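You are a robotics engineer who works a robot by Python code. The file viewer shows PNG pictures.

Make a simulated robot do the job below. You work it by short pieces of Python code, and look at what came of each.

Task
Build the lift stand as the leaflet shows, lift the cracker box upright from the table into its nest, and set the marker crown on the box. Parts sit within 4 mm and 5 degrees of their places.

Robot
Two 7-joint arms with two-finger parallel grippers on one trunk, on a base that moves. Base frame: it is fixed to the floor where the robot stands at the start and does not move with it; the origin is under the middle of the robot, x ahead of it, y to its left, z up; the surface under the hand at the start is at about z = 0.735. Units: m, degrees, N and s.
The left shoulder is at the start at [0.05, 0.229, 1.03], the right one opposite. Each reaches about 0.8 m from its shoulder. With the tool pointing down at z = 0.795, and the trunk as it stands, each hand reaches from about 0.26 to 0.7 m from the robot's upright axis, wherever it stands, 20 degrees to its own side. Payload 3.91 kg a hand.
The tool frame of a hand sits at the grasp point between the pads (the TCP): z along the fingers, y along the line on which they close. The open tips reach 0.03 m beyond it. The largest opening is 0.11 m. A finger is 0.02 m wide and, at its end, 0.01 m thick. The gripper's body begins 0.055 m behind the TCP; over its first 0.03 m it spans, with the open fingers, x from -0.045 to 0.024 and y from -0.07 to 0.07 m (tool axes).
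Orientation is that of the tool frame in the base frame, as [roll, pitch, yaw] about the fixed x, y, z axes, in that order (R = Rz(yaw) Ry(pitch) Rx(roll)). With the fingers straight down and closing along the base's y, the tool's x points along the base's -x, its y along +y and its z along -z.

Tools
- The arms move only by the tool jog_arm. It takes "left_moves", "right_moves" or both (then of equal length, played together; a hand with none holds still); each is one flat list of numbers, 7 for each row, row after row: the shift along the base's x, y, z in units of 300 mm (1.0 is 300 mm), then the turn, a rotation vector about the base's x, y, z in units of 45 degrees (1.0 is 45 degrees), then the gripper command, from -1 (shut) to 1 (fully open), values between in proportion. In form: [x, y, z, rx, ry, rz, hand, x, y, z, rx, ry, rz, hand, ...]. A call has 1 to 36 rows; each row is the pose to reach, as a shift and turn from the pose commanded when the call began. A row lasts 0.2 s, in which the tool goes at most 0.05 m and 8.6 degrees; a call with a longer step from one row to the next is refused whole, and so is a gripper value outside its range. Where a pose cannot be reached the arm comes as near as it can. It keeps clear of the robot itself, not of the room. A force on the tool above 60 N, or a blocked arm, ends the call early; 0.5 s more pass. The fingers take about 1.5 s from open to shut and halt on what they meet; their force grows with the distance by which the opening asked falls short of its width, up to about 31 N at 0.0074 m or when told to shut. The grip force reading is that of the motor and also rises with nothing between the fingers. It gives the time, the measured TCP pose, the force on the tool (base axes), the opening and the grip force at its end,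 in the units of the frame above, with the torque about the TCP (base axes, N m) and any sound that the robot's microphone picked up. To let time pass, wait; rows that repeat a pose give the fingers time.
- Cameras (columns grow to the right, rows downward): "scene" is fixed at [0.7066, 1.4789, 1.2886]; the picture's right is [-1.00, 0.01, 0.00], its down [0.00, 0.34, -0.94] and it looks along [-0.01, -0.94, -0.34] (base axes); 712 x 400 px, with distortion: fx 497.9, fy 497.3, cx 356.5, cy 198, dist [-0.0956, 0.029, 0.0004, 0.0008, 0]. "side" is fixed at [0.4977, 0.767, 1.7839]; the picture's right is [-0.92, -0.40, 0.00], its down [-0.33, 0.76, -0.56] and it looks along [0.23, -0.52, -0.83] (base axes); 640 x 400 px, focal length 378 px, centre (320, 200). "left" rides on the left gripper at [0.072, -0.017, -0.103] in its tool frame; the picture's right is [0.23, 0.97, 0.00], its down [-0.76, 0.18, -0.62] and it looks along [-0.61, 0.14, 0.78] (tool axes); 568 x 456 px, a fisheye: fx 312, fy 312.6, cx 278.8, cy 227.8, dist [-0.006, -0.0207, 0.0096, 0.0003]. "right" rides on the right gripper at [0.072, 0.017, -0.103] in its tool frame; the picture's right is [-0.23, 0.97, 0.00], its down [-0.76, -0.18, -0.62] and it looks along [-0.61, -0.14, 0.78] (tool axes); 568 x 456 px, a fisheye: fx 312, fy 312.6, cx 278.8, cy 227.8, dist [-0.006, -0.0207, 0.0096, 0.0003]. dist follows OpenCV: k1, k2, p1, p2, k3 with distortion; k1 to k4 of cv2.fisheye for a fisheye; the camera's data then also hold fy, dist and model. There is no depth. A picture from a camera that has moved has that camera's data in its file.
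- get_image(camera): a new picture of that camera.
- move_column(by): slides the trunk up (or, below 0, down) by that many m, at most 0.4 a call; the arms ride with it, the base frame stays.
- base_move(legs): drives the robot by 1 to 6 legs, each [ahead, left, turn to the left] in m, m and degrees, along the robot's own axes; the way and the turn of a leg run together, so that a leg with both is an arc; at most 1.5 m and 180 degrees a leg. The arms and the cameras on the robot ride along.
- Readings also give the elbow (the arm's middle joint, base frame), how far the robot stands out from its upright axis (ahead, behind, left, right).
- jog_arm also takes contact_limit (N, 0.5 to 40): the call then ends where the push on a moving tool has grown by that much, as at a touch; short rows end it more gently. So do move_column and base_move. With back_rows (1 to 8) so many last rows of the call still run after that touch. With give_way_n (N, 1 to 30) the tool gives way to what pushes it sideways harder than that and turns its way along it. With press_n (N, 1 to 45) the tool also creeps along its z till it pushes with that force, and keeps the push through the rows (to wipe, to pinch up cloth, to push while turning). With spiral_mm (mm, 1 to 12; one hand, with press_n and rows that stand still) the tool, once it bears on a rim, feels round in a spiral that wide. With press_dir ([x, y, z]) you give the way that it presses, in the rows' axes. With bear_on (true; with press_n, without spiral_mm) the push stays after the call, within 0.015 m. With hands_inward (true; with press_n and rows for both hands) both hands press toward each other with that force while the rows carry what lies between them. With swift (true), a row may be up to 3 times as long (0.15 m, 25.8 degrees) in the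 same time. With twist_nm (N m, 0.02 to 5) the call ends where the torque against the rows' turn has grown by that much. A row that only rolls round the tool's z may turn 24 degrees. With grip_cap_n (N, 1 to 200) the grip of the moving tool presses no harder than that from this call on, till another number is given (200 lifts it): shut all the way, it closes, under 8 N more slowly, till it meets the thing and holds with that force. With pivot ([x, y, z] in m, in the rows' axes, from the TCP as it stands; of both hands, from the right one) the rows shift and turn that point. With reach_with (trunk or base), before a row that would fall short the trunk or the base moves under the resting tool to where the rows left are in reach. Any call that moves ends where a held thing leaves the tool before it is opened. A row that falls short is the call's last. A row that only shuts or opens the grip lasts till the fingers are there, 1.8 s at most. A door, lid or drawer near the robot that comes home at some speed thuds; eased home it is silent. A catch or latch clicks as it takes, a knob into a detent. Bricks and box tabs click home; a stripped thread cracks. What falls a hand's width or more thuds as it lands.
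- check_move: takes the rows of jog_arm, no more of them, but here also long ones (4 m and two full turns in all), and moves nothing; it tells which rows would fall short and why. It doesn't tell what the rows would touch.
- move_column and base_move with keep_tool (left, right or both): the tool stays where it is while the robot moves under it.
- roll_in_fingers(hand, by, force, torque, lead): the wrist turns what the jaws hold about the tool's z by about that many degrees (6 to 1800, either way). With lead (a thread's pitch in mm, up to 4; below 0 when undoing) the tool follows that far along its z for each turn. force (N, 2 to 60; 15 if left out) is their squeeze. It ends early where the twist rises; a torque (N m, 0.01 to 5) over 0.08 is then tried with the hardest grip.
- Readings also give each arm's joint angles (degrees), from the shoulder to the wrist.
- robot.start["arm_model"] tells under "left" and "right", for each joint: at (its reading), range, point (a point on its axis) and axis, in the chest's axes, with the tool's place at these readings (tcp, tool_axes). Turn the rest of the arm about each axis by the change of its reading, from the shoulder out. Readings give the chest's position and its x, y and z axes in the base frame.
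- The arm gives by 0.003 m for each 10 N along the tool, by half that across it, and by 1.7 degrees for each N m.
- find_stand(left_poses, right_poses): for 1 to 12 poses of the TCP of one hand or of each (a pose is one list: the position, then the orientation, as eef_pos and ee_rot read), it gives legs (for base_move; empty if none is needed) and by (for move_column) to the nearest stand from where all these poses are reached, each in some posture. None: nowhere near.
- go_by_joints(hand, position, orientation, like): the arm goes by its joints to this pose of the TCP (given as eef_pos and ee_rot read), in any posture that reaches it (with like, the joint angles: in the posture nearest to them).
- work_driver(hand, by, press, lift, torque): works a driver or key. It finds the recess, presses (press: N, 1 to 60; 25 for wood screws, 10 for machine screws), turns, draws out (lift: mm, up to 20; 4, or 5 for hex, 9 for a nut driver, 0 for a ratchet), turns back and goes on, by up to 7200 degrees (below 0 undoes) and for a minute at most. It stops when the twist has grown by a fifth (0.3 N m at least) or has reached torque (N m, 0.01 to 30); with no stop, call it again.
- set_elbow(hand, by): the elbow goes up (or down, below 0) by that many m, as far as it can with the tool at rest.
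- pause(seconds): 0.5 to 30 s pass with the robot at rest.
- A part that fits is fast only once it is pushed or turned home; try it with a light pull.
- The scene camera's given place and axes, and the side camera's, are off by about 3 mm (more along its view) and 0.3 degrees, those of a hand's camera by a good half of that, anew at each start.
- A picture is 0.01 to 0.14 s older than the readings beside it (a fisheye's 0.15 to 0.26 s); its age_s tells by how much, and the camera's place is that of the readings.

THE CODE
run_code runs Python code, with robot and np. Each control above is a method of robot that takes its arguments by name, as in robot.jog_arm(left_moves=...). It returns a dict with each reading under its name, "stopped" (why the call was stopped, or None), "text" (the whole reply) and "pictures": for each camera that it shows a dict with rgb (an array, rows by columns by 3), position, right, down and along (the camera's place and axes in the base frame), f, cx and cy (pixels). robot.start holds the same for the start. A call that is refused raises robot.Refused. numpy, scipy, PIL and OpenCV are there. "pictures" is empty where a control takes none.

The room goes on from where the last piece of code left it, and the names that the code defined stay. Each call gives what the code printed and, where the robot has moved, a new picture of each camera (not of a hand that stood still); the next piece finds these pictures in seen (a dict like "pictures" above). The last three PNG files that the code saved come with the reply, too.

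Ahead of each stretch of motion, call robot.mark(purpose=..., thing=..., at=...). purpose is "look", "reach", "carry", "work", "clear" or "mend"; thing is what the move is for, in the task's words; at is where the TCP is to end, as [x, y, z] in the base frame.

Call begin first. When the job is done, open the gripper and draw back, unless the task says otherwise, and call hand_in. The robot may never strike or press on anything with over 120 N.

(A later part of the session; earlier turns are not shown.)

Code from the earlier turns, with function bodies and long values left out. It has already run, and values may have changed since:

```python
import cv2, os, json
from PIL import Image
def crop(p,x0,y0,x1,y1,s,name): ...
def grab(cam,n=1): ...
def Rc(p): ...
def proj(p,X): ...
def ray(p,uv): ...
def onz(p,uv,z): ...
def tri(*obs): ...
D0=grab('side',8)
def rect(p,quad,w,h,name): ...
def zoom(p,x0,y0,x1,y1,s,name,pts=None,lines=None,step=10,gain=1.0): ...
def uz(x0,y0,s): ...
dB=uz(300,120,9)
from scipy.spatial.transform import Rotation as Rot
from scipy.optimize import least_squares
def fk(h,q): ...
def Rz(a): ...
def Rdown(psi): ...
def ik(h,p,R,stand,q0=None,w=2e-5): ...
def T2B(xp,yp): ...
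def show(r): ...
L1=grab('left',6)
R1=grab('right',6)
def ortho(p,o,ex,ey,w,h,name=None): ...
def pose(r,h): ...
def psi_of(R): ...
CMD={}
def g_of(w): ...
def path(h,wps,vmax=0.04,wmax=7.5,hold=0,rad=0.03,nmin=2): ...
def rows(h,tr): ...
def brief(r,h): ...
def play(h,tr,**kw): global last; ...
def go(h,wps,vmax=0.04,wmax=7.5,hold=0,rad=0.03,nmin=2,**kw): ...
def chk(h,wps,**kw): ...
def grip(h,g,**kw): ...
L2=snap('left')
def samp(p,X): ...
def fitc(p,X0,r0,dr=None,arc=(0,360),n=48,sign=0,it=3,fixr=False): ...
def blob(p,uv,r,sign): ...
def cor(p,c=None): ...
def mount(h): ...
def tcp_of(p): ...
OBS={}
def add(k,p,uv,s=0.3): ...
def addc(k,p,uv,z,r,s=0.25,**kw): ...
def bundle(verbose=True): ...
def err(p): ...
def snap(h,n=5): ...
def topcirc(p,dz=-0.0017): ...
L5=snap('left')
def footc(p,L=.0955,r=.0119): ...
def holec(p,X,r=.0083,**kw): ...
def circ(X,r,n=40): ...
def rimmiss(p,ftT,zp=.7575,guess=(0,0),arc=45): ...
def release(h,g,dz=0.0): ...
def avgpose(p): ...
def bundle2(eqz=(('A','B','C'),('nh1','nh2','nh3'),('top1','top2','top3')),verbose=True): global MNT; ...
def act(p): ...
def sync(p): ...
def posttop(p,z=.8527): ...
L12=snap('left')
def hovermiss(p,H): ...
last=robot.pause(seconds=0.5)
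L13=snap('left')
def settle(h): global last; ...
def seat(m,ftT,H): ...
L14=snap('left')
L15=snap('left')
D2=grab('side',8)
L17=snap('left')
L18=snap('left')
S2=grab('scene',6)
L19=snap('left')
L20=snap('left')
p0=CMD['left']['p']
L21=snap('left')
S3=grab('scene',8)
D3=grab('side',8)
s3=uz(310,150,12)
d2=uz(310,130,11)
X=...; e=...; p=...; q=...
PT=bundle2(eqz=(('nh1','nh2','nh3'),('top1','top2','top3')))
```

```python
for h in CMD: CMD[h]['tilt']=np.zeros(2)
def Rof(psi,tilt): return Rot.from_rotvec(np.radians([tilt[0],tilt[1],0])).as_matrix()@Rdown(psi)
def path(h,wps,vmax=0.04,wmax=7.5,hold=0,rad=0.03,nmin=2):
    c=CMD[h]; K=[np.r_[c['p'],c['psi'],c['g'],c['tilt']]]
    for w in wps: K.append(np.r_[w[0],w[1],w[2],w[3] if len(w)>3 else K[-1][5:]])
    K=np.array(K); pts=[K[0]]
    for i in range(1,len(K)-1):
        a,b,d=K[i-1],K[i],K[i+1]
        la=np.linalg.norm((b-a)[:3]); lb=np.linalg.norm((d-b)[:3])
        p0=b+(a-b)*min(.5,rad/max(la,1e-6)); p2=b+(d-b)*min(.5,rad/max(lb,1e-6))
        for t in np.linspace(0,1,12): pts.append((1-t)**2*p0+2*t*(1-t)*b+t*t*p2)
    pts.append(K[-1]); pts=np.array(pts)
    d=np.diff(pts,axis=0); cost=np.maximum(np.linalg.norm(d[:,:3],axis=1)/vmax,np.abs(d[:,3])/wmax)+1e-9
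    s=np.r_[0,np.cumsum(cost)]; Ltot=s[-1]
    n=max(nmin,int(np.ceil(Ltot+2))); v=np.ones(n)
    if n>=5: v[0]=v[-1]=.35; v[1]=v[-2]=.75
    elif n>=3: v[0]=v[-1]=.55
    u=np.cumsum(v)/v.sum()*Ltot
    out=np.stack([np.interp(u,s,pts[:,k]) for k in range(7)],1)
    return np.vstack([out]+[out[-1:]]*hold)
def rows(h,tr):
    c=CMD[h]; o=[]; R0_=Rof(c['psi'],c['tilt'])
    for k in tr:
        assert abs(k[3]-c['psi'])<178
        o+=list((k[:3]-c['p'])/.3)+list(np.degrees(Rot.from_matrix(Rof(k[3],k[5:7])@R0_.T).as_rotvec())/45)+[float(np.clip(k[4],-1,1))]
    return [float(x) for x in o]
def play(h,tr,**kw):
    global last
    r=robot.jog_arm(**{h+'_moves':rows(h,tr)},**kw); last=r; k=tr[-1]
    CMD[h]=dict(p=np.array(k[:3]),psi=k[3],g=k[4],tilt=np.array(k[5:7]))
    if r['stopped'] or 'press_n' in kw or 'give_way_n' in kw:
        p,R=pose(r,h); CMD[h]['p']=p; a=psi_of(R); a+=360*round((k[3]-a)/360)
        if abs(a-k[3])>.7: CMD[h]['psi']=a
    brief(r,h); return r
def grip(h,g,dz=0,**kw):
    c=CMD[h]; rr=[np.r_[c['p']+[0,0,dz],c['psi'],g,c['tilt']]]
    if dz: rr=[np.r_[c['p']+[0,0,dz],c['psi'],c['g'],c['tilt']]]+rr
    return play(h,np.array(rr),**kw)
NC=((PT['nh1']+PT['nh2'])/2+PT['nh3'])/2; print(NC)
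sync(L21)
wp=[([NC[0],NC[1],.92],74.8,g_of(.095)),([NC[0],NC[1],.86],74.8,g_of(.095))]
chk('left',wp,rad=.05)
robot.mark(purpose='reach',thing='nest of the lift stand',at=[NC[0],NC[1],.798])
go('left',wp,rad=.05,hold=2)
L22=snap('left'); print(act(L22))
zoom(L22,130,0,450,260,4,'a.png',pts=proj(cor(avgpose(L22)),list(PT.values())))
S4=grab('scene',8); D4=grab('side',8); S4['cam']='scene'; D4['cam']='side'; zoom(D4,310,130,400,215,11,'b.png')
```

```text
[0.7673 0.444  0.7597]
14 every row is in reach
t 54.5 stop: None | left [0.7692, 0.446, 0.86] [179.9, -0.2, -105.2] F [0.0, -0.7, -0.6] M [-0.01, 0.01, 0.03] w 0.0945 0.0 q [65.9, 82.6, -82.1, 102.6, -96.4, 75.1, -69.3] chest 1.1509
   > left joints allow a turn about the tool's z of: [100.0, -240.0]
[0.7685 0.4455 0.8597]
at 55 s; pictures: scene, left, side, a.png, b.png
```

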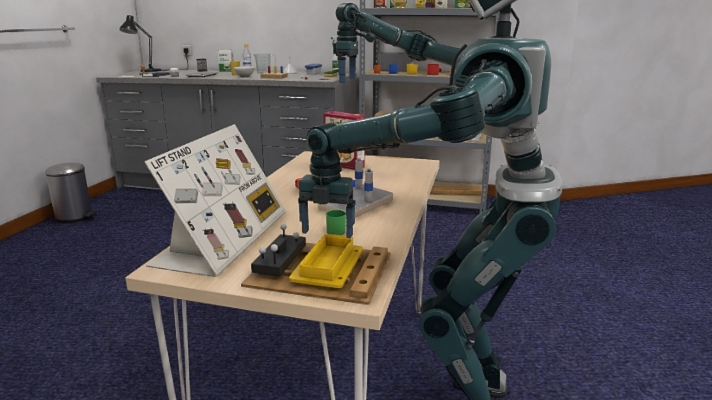

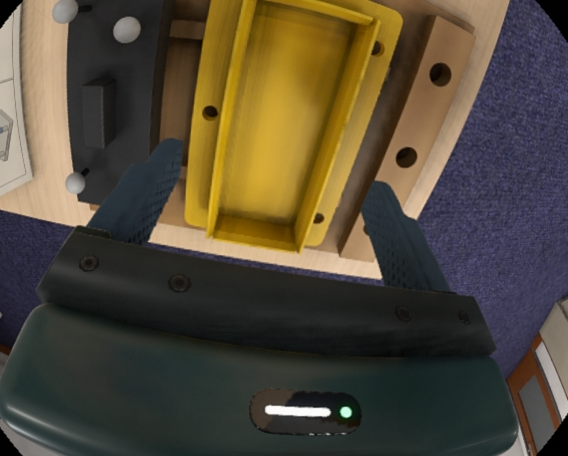

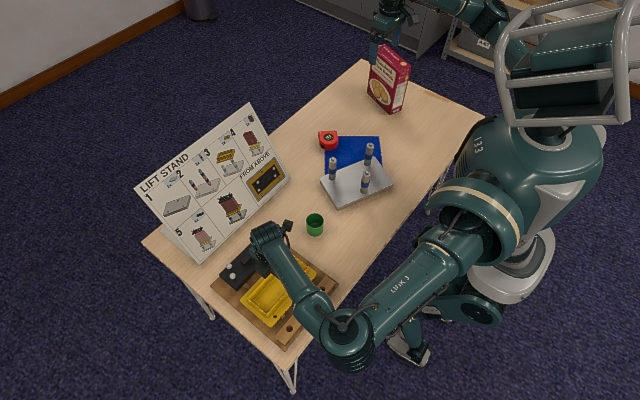

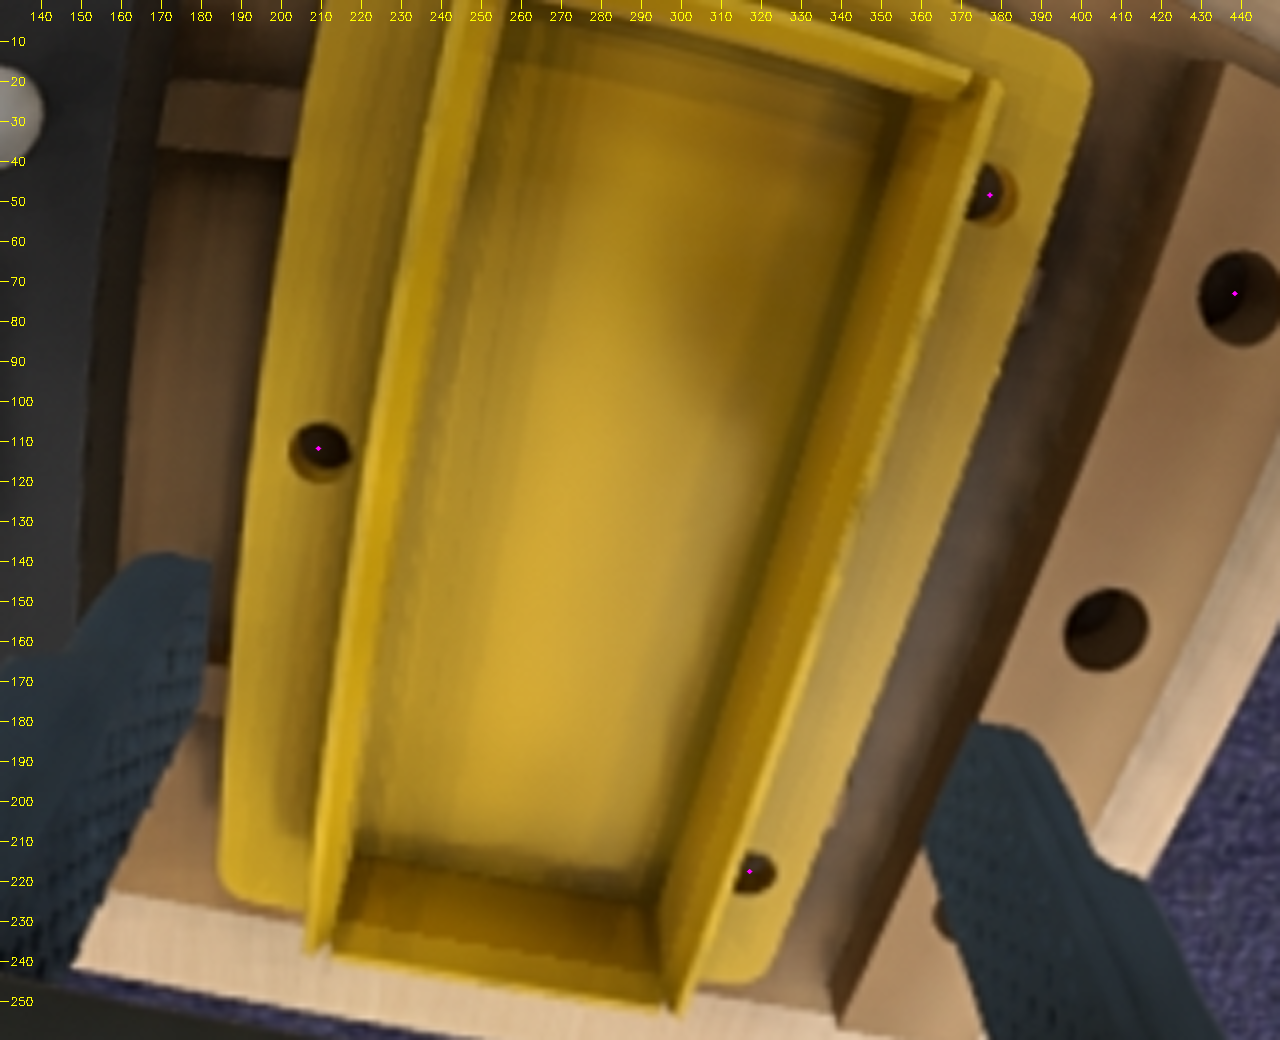

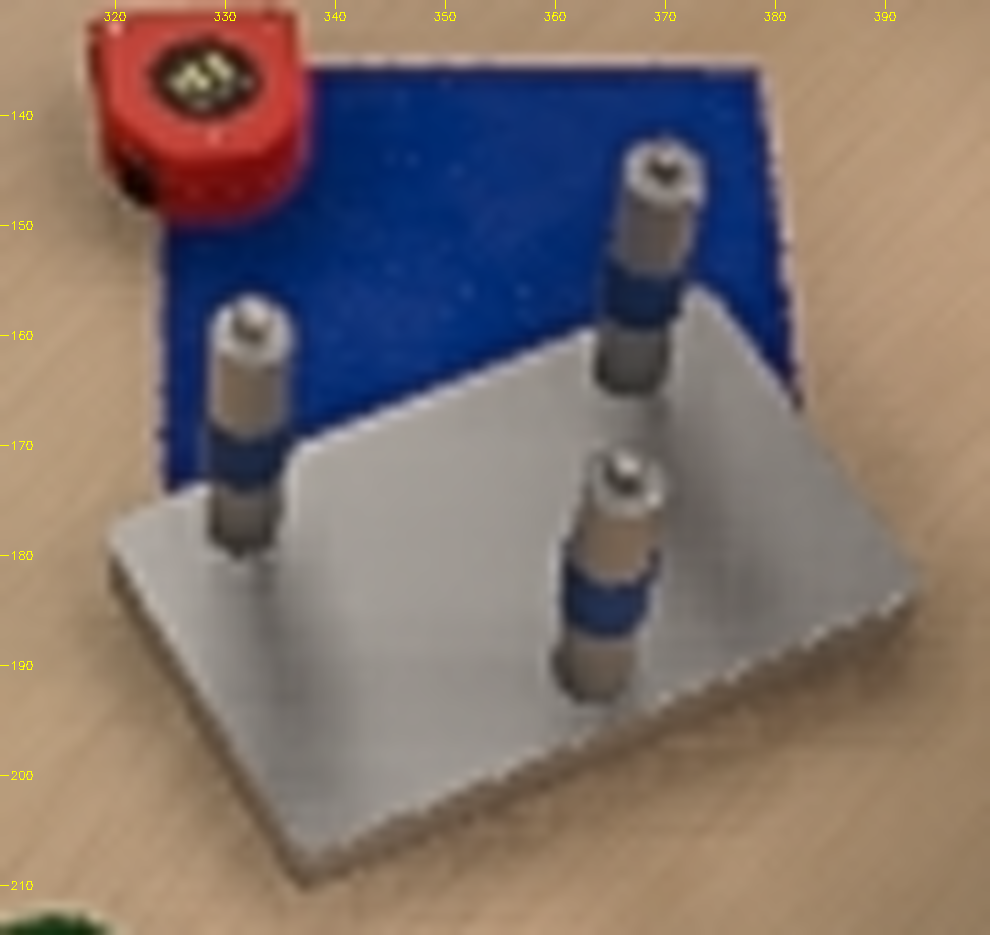

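```python
def topview(p,C,ang,z,hw,hh,res=.0002,name=None,gain=1.0,marks=None):
    """true-to-scale view of the plane z; picture's right = direction ang, up = ang+90"""
    ex=Rz(ang)@[res,0,0]; ey=Rz(ang)@[0,-res,0]; w=int(2*hw/res); h=int(2*hh/res)
    o=np.array([C[0],C[1],z])-ex*w/2-ey*h/2
    im=ortho(p,o,ex,ey,w,h)
    if gain!=1: im=(255*(im/255.)**(1/gain)).astype(np.uint8)
    im=np.ascontiguousarray(im)
    for k in range(-int(hw*100),int(hw*100)+1):
        x=int(w/2+k*.01/res); cv2.line(im,(x,0),(x,8),(0,255,255),1); cv2.putText(im,str(k*10),(x-10,20),0,.35,(0,255,255),1)
    for k in range(-int(hh*100),int(hh*100)+1):
        y=int(h/2-k*.01/res); cv2.line(im,(0,y),(8,y),(0,255,255),1); cv2.putText(im,str(k*10),(10,y+4),0,.35,(0,255,255),1)
    if marks is not None:
        for L in marks:
            Q=[(int((w/2+a/res)*16),int((h/2-b/res)*16)) for a,b in L]
            for a,b in zip(Q[:-1],Q[1:]): cv2.line(im,a,b,(0,255,0),1,cv2.LINE_AA,4)
    if name: Image.fromarray(im).save(name)
    return im
q=cor(avgpose(L22))
topview(q,NC,74.8,.7597,.115,.07,name='a.png'); topview(q,NC,74.8,.787,.115,.07,name='b.png')
for k,arc in (('nh3',(0,360)),('nh1',(75,255)),('nh2',(75,255))):
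    X,r,e=fitc(q,PT[k],.0053,dr=.0015,arc=arc,fixr=True); print(k,X,e,X-PT[k]); add(k,L22,proj(q,X)[0],.4)
CC=np.array([.8826,.4131]); topview(q,CC,74.8,.774,.1,.05,name='c.png',gain=1.8)
```

```text
nh3 [0.8139 0.4324 0.7597] 0.00024075953835446138 [0.     0.0009 0.    ]
nh1 [0.7027 0.3895 0.7596] 0.00026777587945642434 [0.0003 0.     0.    ]
nh2 [0.7388 0.5242 0.7598] 0.00012599402352062608 [-0.0002  0.0006  0.    ]
at 55 s; pictures: a.png, b.png, c.png
```

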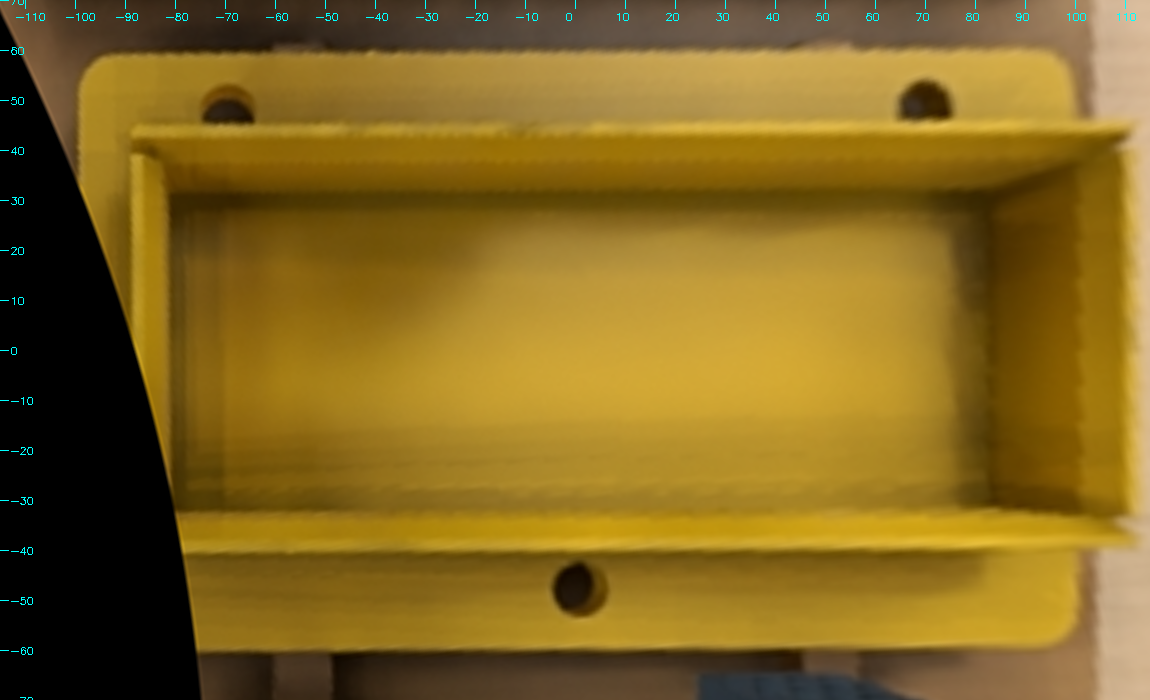

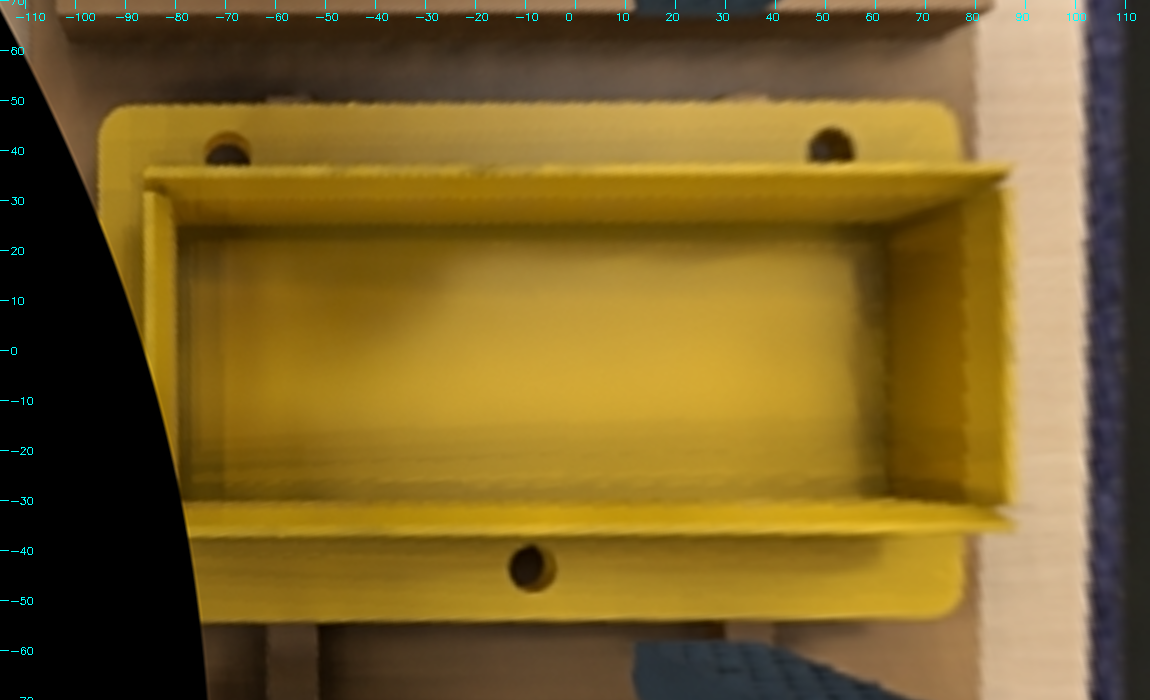

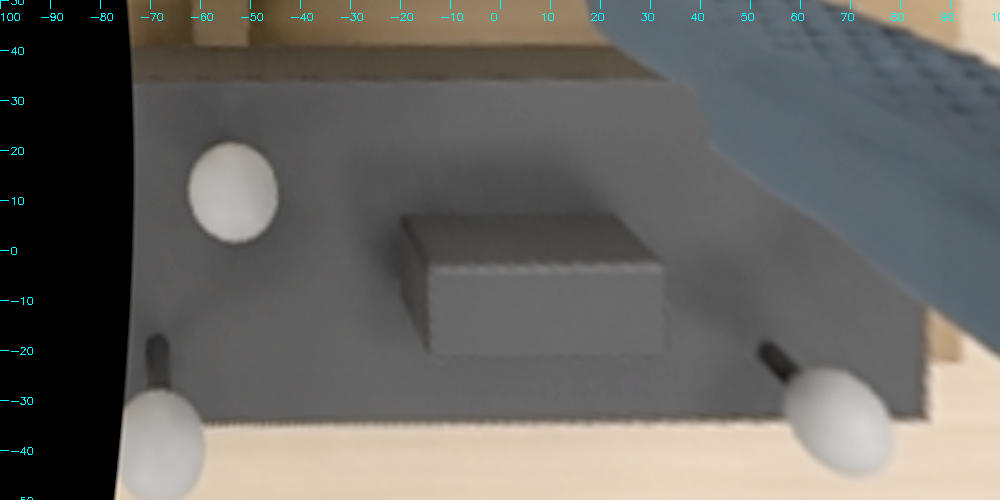

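```python
sync(L22)
go('left',[([.7674,.4444,.798],74.9,g_of(.092))],vmax=.025)
grip('left',-1)
L23=snap('left'); print(act(L23))
def nestview(p,name=None,zf=.0383,zr=.011):
    m=dict(p); M=cor(MNT[p['cam']]); 
    # camera in a frame with x = forward (-tool x), z = up, origin at the TCP
    Fm=np.diag([-1,1,-1.]); m['position']=Fm@M['position']; m['right'],m['down'],m['along']=(Rc(M)@Fm.T)
    return m
m=nestview(L23); zf=.7597-act(L23)[2]; zr=.787-act(L23)[2]
rim=[[(-.0865,-.037),(.0865,-.037),(.0865,.037),(-.0865,.037),(-.0865,-.037)]]
holes=[circ([a,b,0],.0053)[:,:2] for a,b in ((-.07,.048),(.07,.048),(0,-.048))]
topview(m,(0,0),0,zf,.115,.07,name='a.png',marks=holes+[[(-.1,-.06),(.1,-.06),(.1,.06),(-.1,.06),(-.1,-.06)]]); topview(m,(0,0),0,zr,.115,.07,name='b.png',marks=rim)
```

```text
t 55.8 stop: None | left [0.7669, 0.4438, 0.7985] [179.8, -0.2, -105.2] F [-0.7, -0.2, -0.4] M [0.02, 0.02, 0.01] w 0.0922 0.0 q [64.0, 78.6, -90.0, 98.0, -99.0, 65.6, -68.7] chest 1.1514
   > left joints allow a turn about the tool's z of: [100.0, -240.0]
t 57.0 stop: None | left [0.7668, 0.4437, 0.7987] [179.9, -0.2, -105.2] F [0.1, 0.0, -0.5] M [-0.01, 0.07, 0.0] w 0.0734 30.7 q [64.0, 78.7, -90.0, 98.1, -99.0, 65.6, -68.7] chest 1.1514
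   > left joints allow a turn about the tool's z of: [100.0, -240.0]
[0.7673 0.4431 0.7981]
at 57 s; pictures: scene, left, side, a.png, b.png
```

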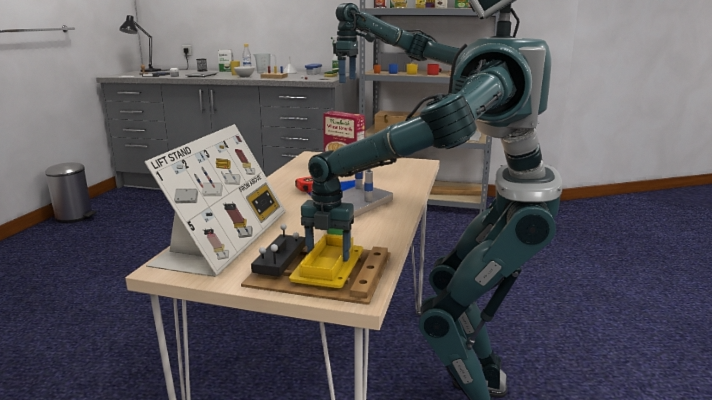

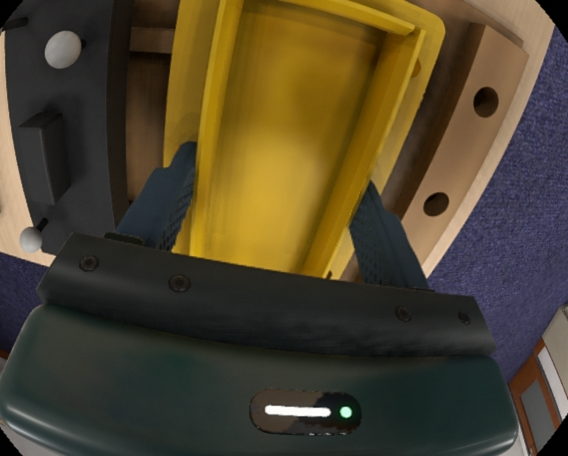

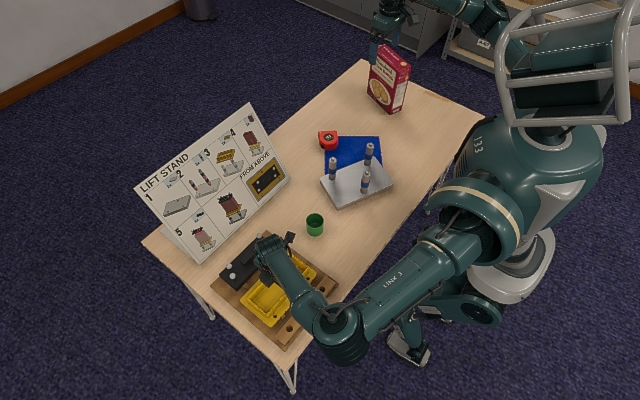

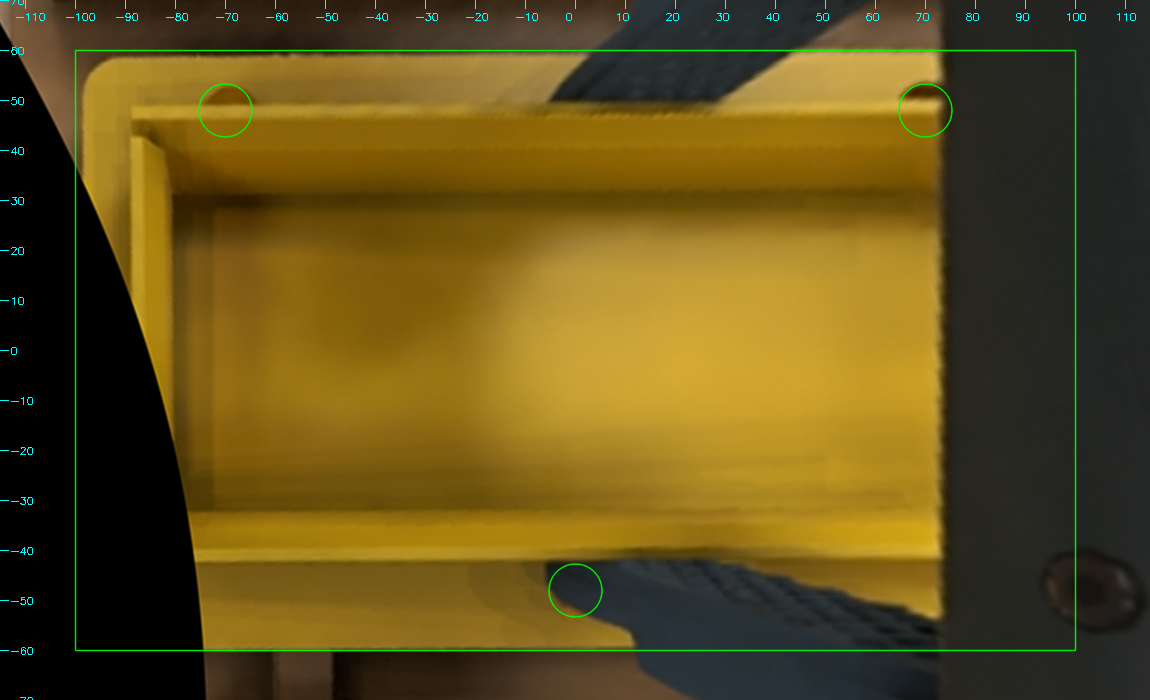

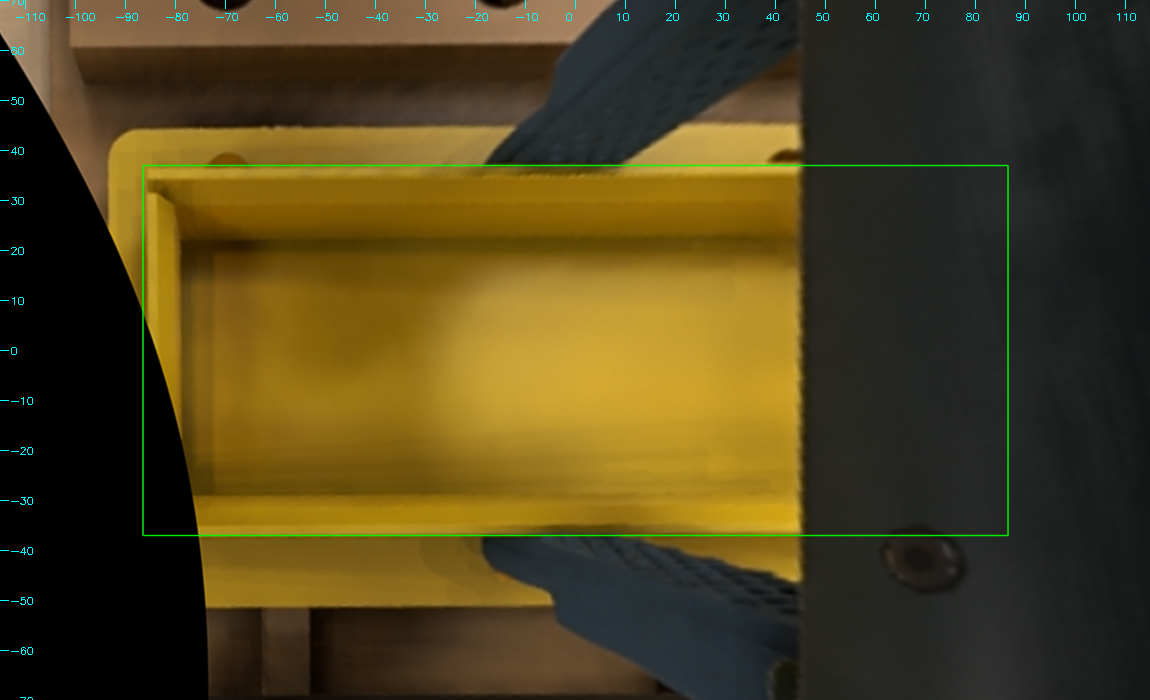

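```python
add('tC',D4,d2(626,483),.3)
addc('rk1',L22,(440,74),.757,.009)
PT=bundle2(eqz=(('nh1','nh2','nh3'),('top1','top2','top3')),verbose=False)
for k in ('A','B','C','tA','tB','tC','nh1','nh2','nh3'): print(k,PT[k])
n=np.cross((PT['A']+PT['tA']-PT['B']-PT['tB']),(PT['C']+PT['tC']-PT['B']-PT['tB'])); n/=np.linalg.norm(n); print(n)
tops={k:(PT['t'+k]+PT[k]+n*.0955)/2 for k in 'ABC'}
SC=((tops['A']+tops['B'])/2+tops['C'])/2
mod=np.array([[-.07,.048],[.07,.048],[0,-.048]]); Q=np.array([tops[k][:2] for k in 'ABC'])
s=least_squares(lambda v:((Rz(v[2])[:2,:2]@mod.T).T+v[:2]-Q).ravel(),[.7,0,230]); print(SC,s.x,s.fun)
SC[:2]=s.x[:2]; SPSI=s.x[2]; TILT=np.degrees([-n[1],n[0]]); print(TILT)
fw=Rz(SPSI)@[1,0,0]
seatN=SC+n*.0464-.0007*fw
sync(L23); p0=CMD['left']['p']
wp=[(p0+[0,0,.07],74.9,-1,(0,0)),([.745,.30,.945],118,-1,(0,0)),(seatN+n*.045,SPSI-.15,-1,TILT)]
chk('left',wp,rad=.03)
robot.mark(purpose='carry',thing='nest onto the three posts',at=list(seatN))
go('left',wp,rad=.03,hold=2)
L24=snap('left'); print(act(L24)-CMD['left']['p'],psi_of(tcp_of(L24)[1]))
m=nestview(L24); topview(m,(0,0),0,zr,.115,.07,name='a.png',marks=rim)
S5=grab('scene',8); S5['cam']='scene'; zoom(S5,305,120,405,222,10,'b.png')
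```

```text
rk1 left [440.1959  74.2579] [0.1959 0.2579] 0.009 7e-05
scene [-0.3096  0.5464  1.8981] [-0.0486  0.1787 -0.0119]
side [-1.5735 -0.1105 -0.0252] [ 0.0118 -0.0461  0.0499]
left [ 1.0969 -0.2314  1.2288] [ 0.0155 -0.0246  0.0225]
right [ 0.1389  0.0964 -1.6437] [0.119  0.0928 0.0061]
A [0.7815 0.0229 0.7584]
B [ 0.6921 -0.0845  0.7596]
C [0.6632 0.0304 0.7569]
tA [0.7806 0.0235 0.8537]
tB [ 0.6907 -0.0815  0.8555]
tC [0.6623 0.0324 0.8521]
nh1 [0.7027 0.3894 0.7594]
nh2 [0.7389 0.5235 0.7598]
nh3 [0.8139 0.4321 0.7596]
[-0.012   0.024   0.9996]
[0.6989 0.0019 0.8534] [  0.6989   0.002  229.9479] [ 0.0002  0.0003 -0.0002 -0.0006  0.      0.0003]
[-1.3777 -0.6874]
25 every row is in reach
t 62.5 stop: None | left [0.6978, 0.0043, 0.9464] [178.5, 0.5, 49.7] F [0.6, -0.3, -1.8] M [0.01, 0.03, 0.01] w 0.0734 31.3 q [80.2, 16.4, -80.5, 96.6, -99.6, 96.4, 143.6] chest 1.1468
   > left joints allow a turn about the tool's z of: [310.0, -30.0]
[-0.0006 -0.0006  0.0016] -130.19022644150488
at 63 s; pictures: scene, left, side, a.png, b.png
```

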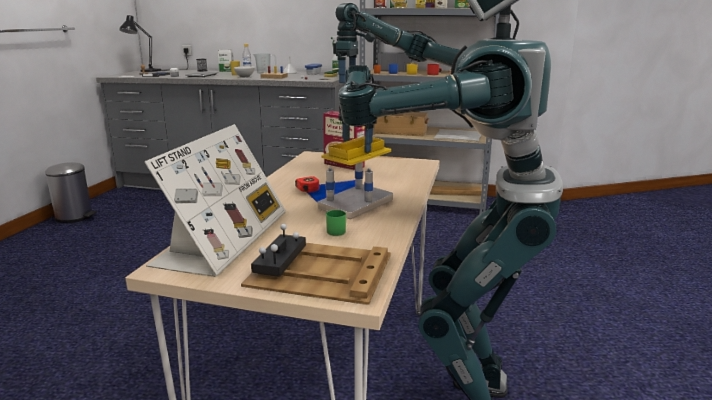

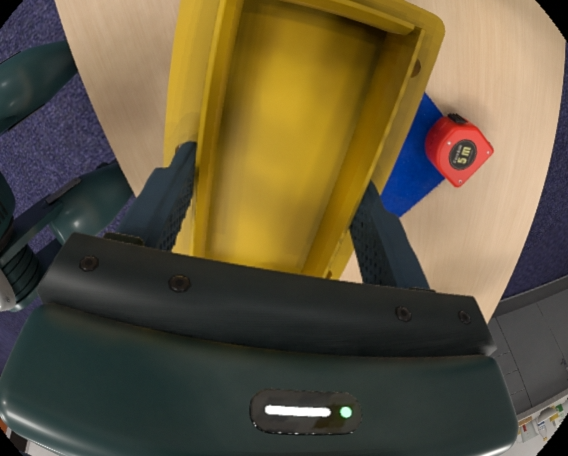

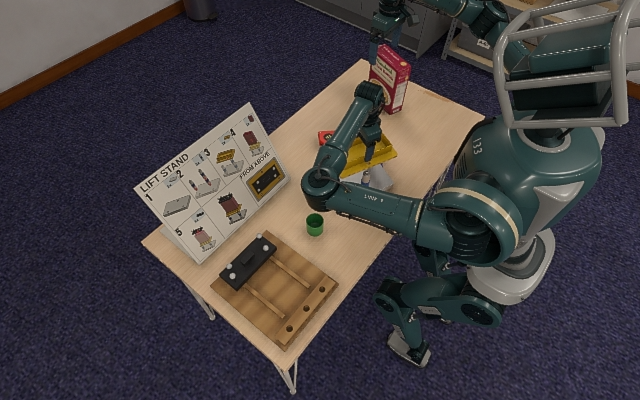

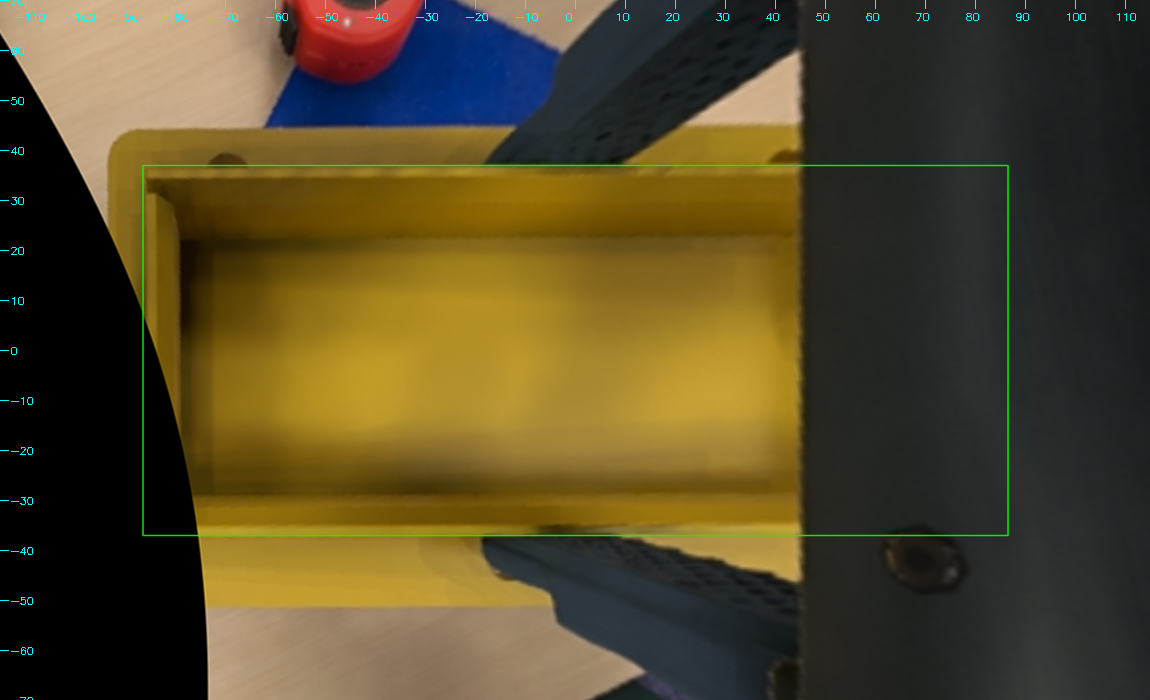

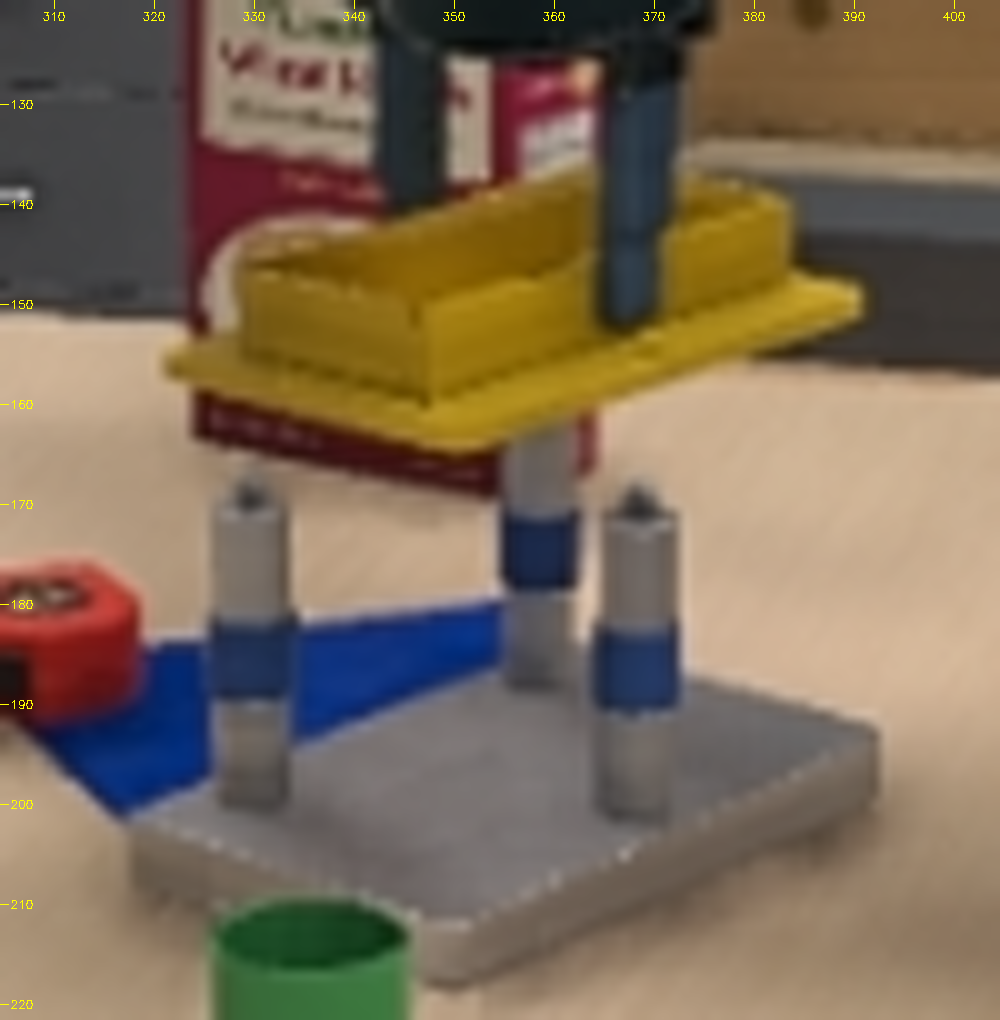

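```python
ims=[]
for p in (L1,L13,L21,L24,R1):
    q=cor(avgpose(p)); ims.append(topview(q,(.832,-.135),0,.77,.05,.05,res=.00025))
Image.fromarray(np.vstack([np.hstack(ims[:3]),np.hstack(ims[3:]+[ims[0]*0])])).save('a.png')
t,R=act(L24),tcp_of(L24)[1]
Cn=t+R@[-.0007,0,.0384]
L=[[Cn+R@[-a,b,dz] for a,b in ((-.1,-.06),(.1,-.06),(.1,.06),(-.1,.06),(-.1,-.06))] for dz in (0,.008)]
zoom(S5,310,130,400,180,14,'b.png',lines=[proj(cor(S5),l) for l in L]+[proj(cor(S5),circ(Cn+R@[0,-.048,0],.0053))]+[proj(cor(S5),circ(tops[k],.012)) for k in 'ABC'])
```

```text
at 63 s; pictures: a.png, b.png
```

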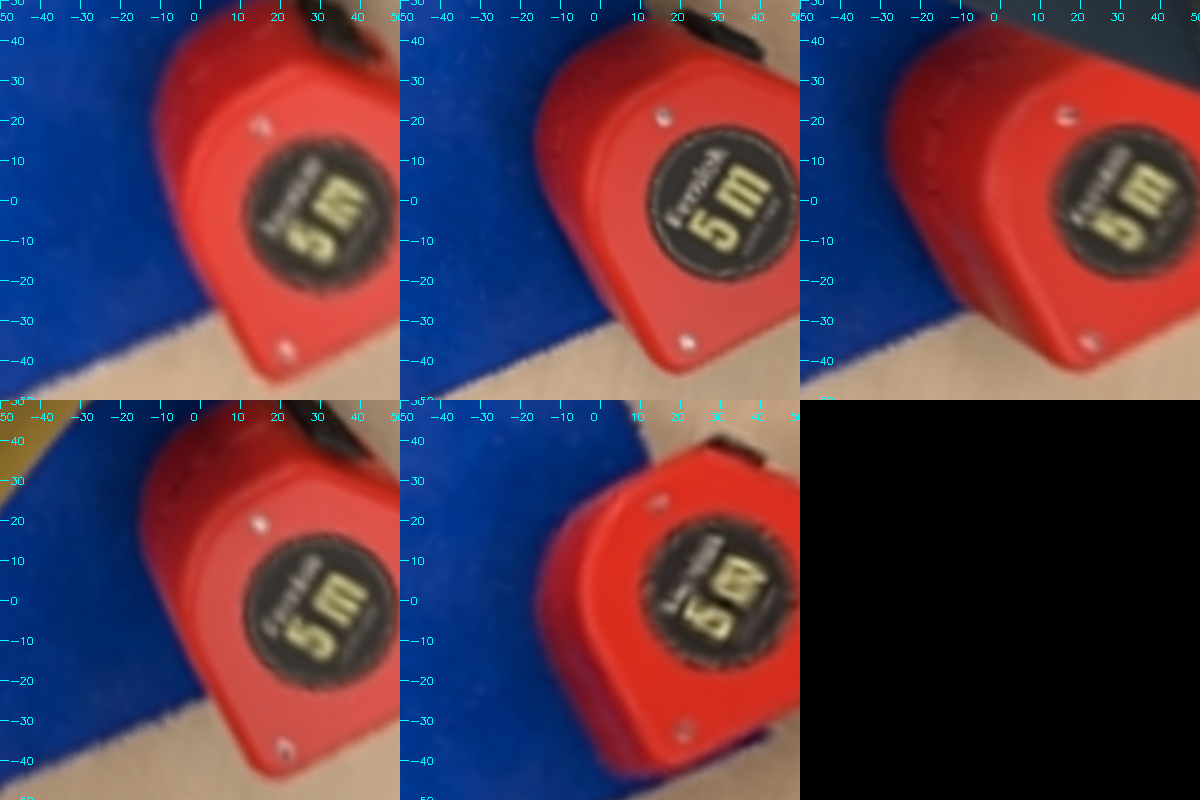

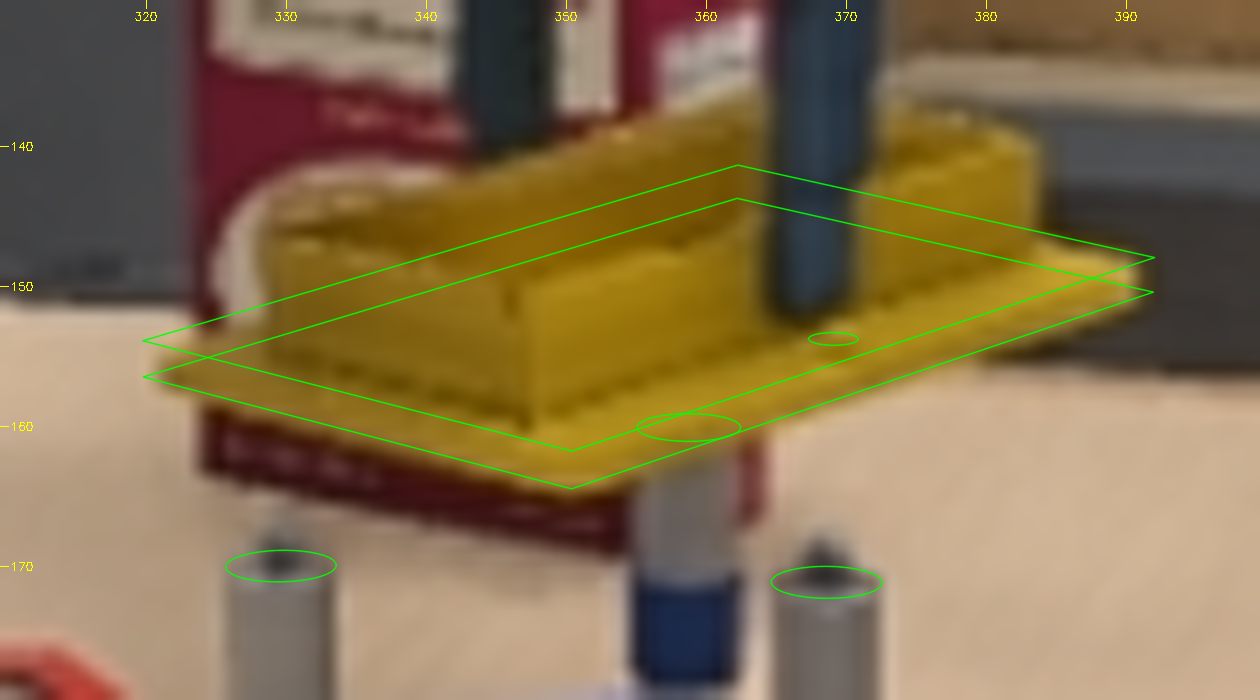

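```python
sc={'L1':((261,127),(287,349),(324,216)),'L13':((263,117),(287,342),(324,203)),'L21':((267,116),(290,342),(328,202)),'L24':((260,124),(285,349),(322,211)),'R1':((258,103),(284,331),(319,193))}
for nm,v in sc.items():
    p=globals()[nm]; q=cor(avgpose(p))
    for k,(a,b) in zip(('sc1','sc2','lab'),v):
        X=[.832+(a-200)*.00025,-.135-(b-200)*.00025,.77]
        if k=='lab': X=fitc(q,X,.0193,dr=.002)[0]
        add(k,p,proj(q,X)[0],.3)
add('lab',D0,dB(258,154),.35)
PT=bundle2(eqz=(('nh1','nh2','nh3'),('top1','top2','top3')),verbose=False)
q=cor(avgpose(L24))
for k in ('sc1','sc2','lab'):
    print(k,PT[k],[np.round((onz(cor(avgpose(p)),uv,PT[k][2])-PT[k])[:2]*1000,1) for p,uv,s in OBS[k]])
for k in ('tA','tB','tC'): print(k,PT[k])
```

```text
scene [-0.3216  0.4935  1.8167] [-0.0595  0.1712  0.0063]
side [-1.6618 -0.2466 -0.1452] [ 0.0088 -0.0604  0.0599]
left [ 1.2412 -0.1367  0.7775] [-0.0064  0.0169  0.0404]
right [ 0.2169  0.1304 -1.9254] [0.1138 0.1207 0.0066]
sc1 [ 0.8453 -0.1125  0.7744] [array([ 0.5, -1.8]), array([ 0.2, -0.4]), array([-0.6, -0.1]), array([-0. , -0.4]), array([-0.7,  0.9])]
sc2 [ 0.852  -0.1688  0.7732] [array([ 0.6, -1.5]), array([ 0.1, -0.3]), array([-0.4, -0.3]), array([-0.1, -0.6]), array([-0.5,  0.8])]
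lab [ 0.8604 -0.134   0.7743] [array([ 0.3, -2. ]), array([ 0.2, -0.2]), array([-0.4,  0.1]), array([-0.2, -0.5]), array([-0.6,  0.3]), array([-0. , -0.5])]
tA [0.7804 0.0234 0.8541]
tB [ 0.6906 -0.0818  0.8558]
tC [0.6621 0.0323 0.8524]
at 63 s; pictures: none, as the robot has not moved
```

```python
sync(L24); seatN2=seatN+[-.0001,.0001,.0003]
go('left',[(seatN2+n*.018,SPSI-.1,-1,TILT)],vmax=.02)
print(np.array(last['left_eef_pos'])-CMD['left']['p'])
go('left',[(seatN2-n*.005,SPSI-.1,-1,TILT)],vmax=.004,contact_limit=8)
L25=snap('left'); print(act(L25),seatN2)
S5=grab('scene',8); S5['cam']='scene'; zoom(S5,305,130,405,222,10,'b.png')
m=nestview(L25); topview(m,(0,0),0,zr,.115,.07,name='a.png',marks=rim)
```

```text
t 63.6 stop: None | left [0.6994, 0.0033, 0.9175] [178.5, 0.5, 49.7] F [-0.5, 0.0, -3.2] M [-0.02, 0.01, 0.02] w 0.0734 30.7 q [77.7, 16.6, -82.4, 95.9, -102.3, 93.8, 142.8] chest 1.1468
   > left joints allow a turn about the tool's z of: [310.0, -30.0]
[ 0.0009 -0.0008 -0.0006]
t 65.8 stop: stopped in row 8 (left hand): the force on the tool changed by as much as was asked; the commanded pose now lies on the row's line, as far along as the tool got | left [0.6995, 0.0034, 0.9008] [178.6, 0.5, 50.0] F [-0.7, 0.2, -2.6] M [0.02, 0.0, -0.02] w 0.0734 30.7 q [76.1, 16.4, -83.5, 95.1, -103.8, 92.3, 142.6] chest 1.1467
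   > left joints allow a turn about the tool's z of: [310.0, -30.0]
   > stopped in row 8 (left hand): the force on the tool changed by as much as was asked; the commanded pose now lies on the row's line, as far along as the tool got
[0.6998 0.0034 0.9008] [0.6987 0.0037 0.9001]
at 66 s; pictures: scene, left, side, b.png, a.png
```

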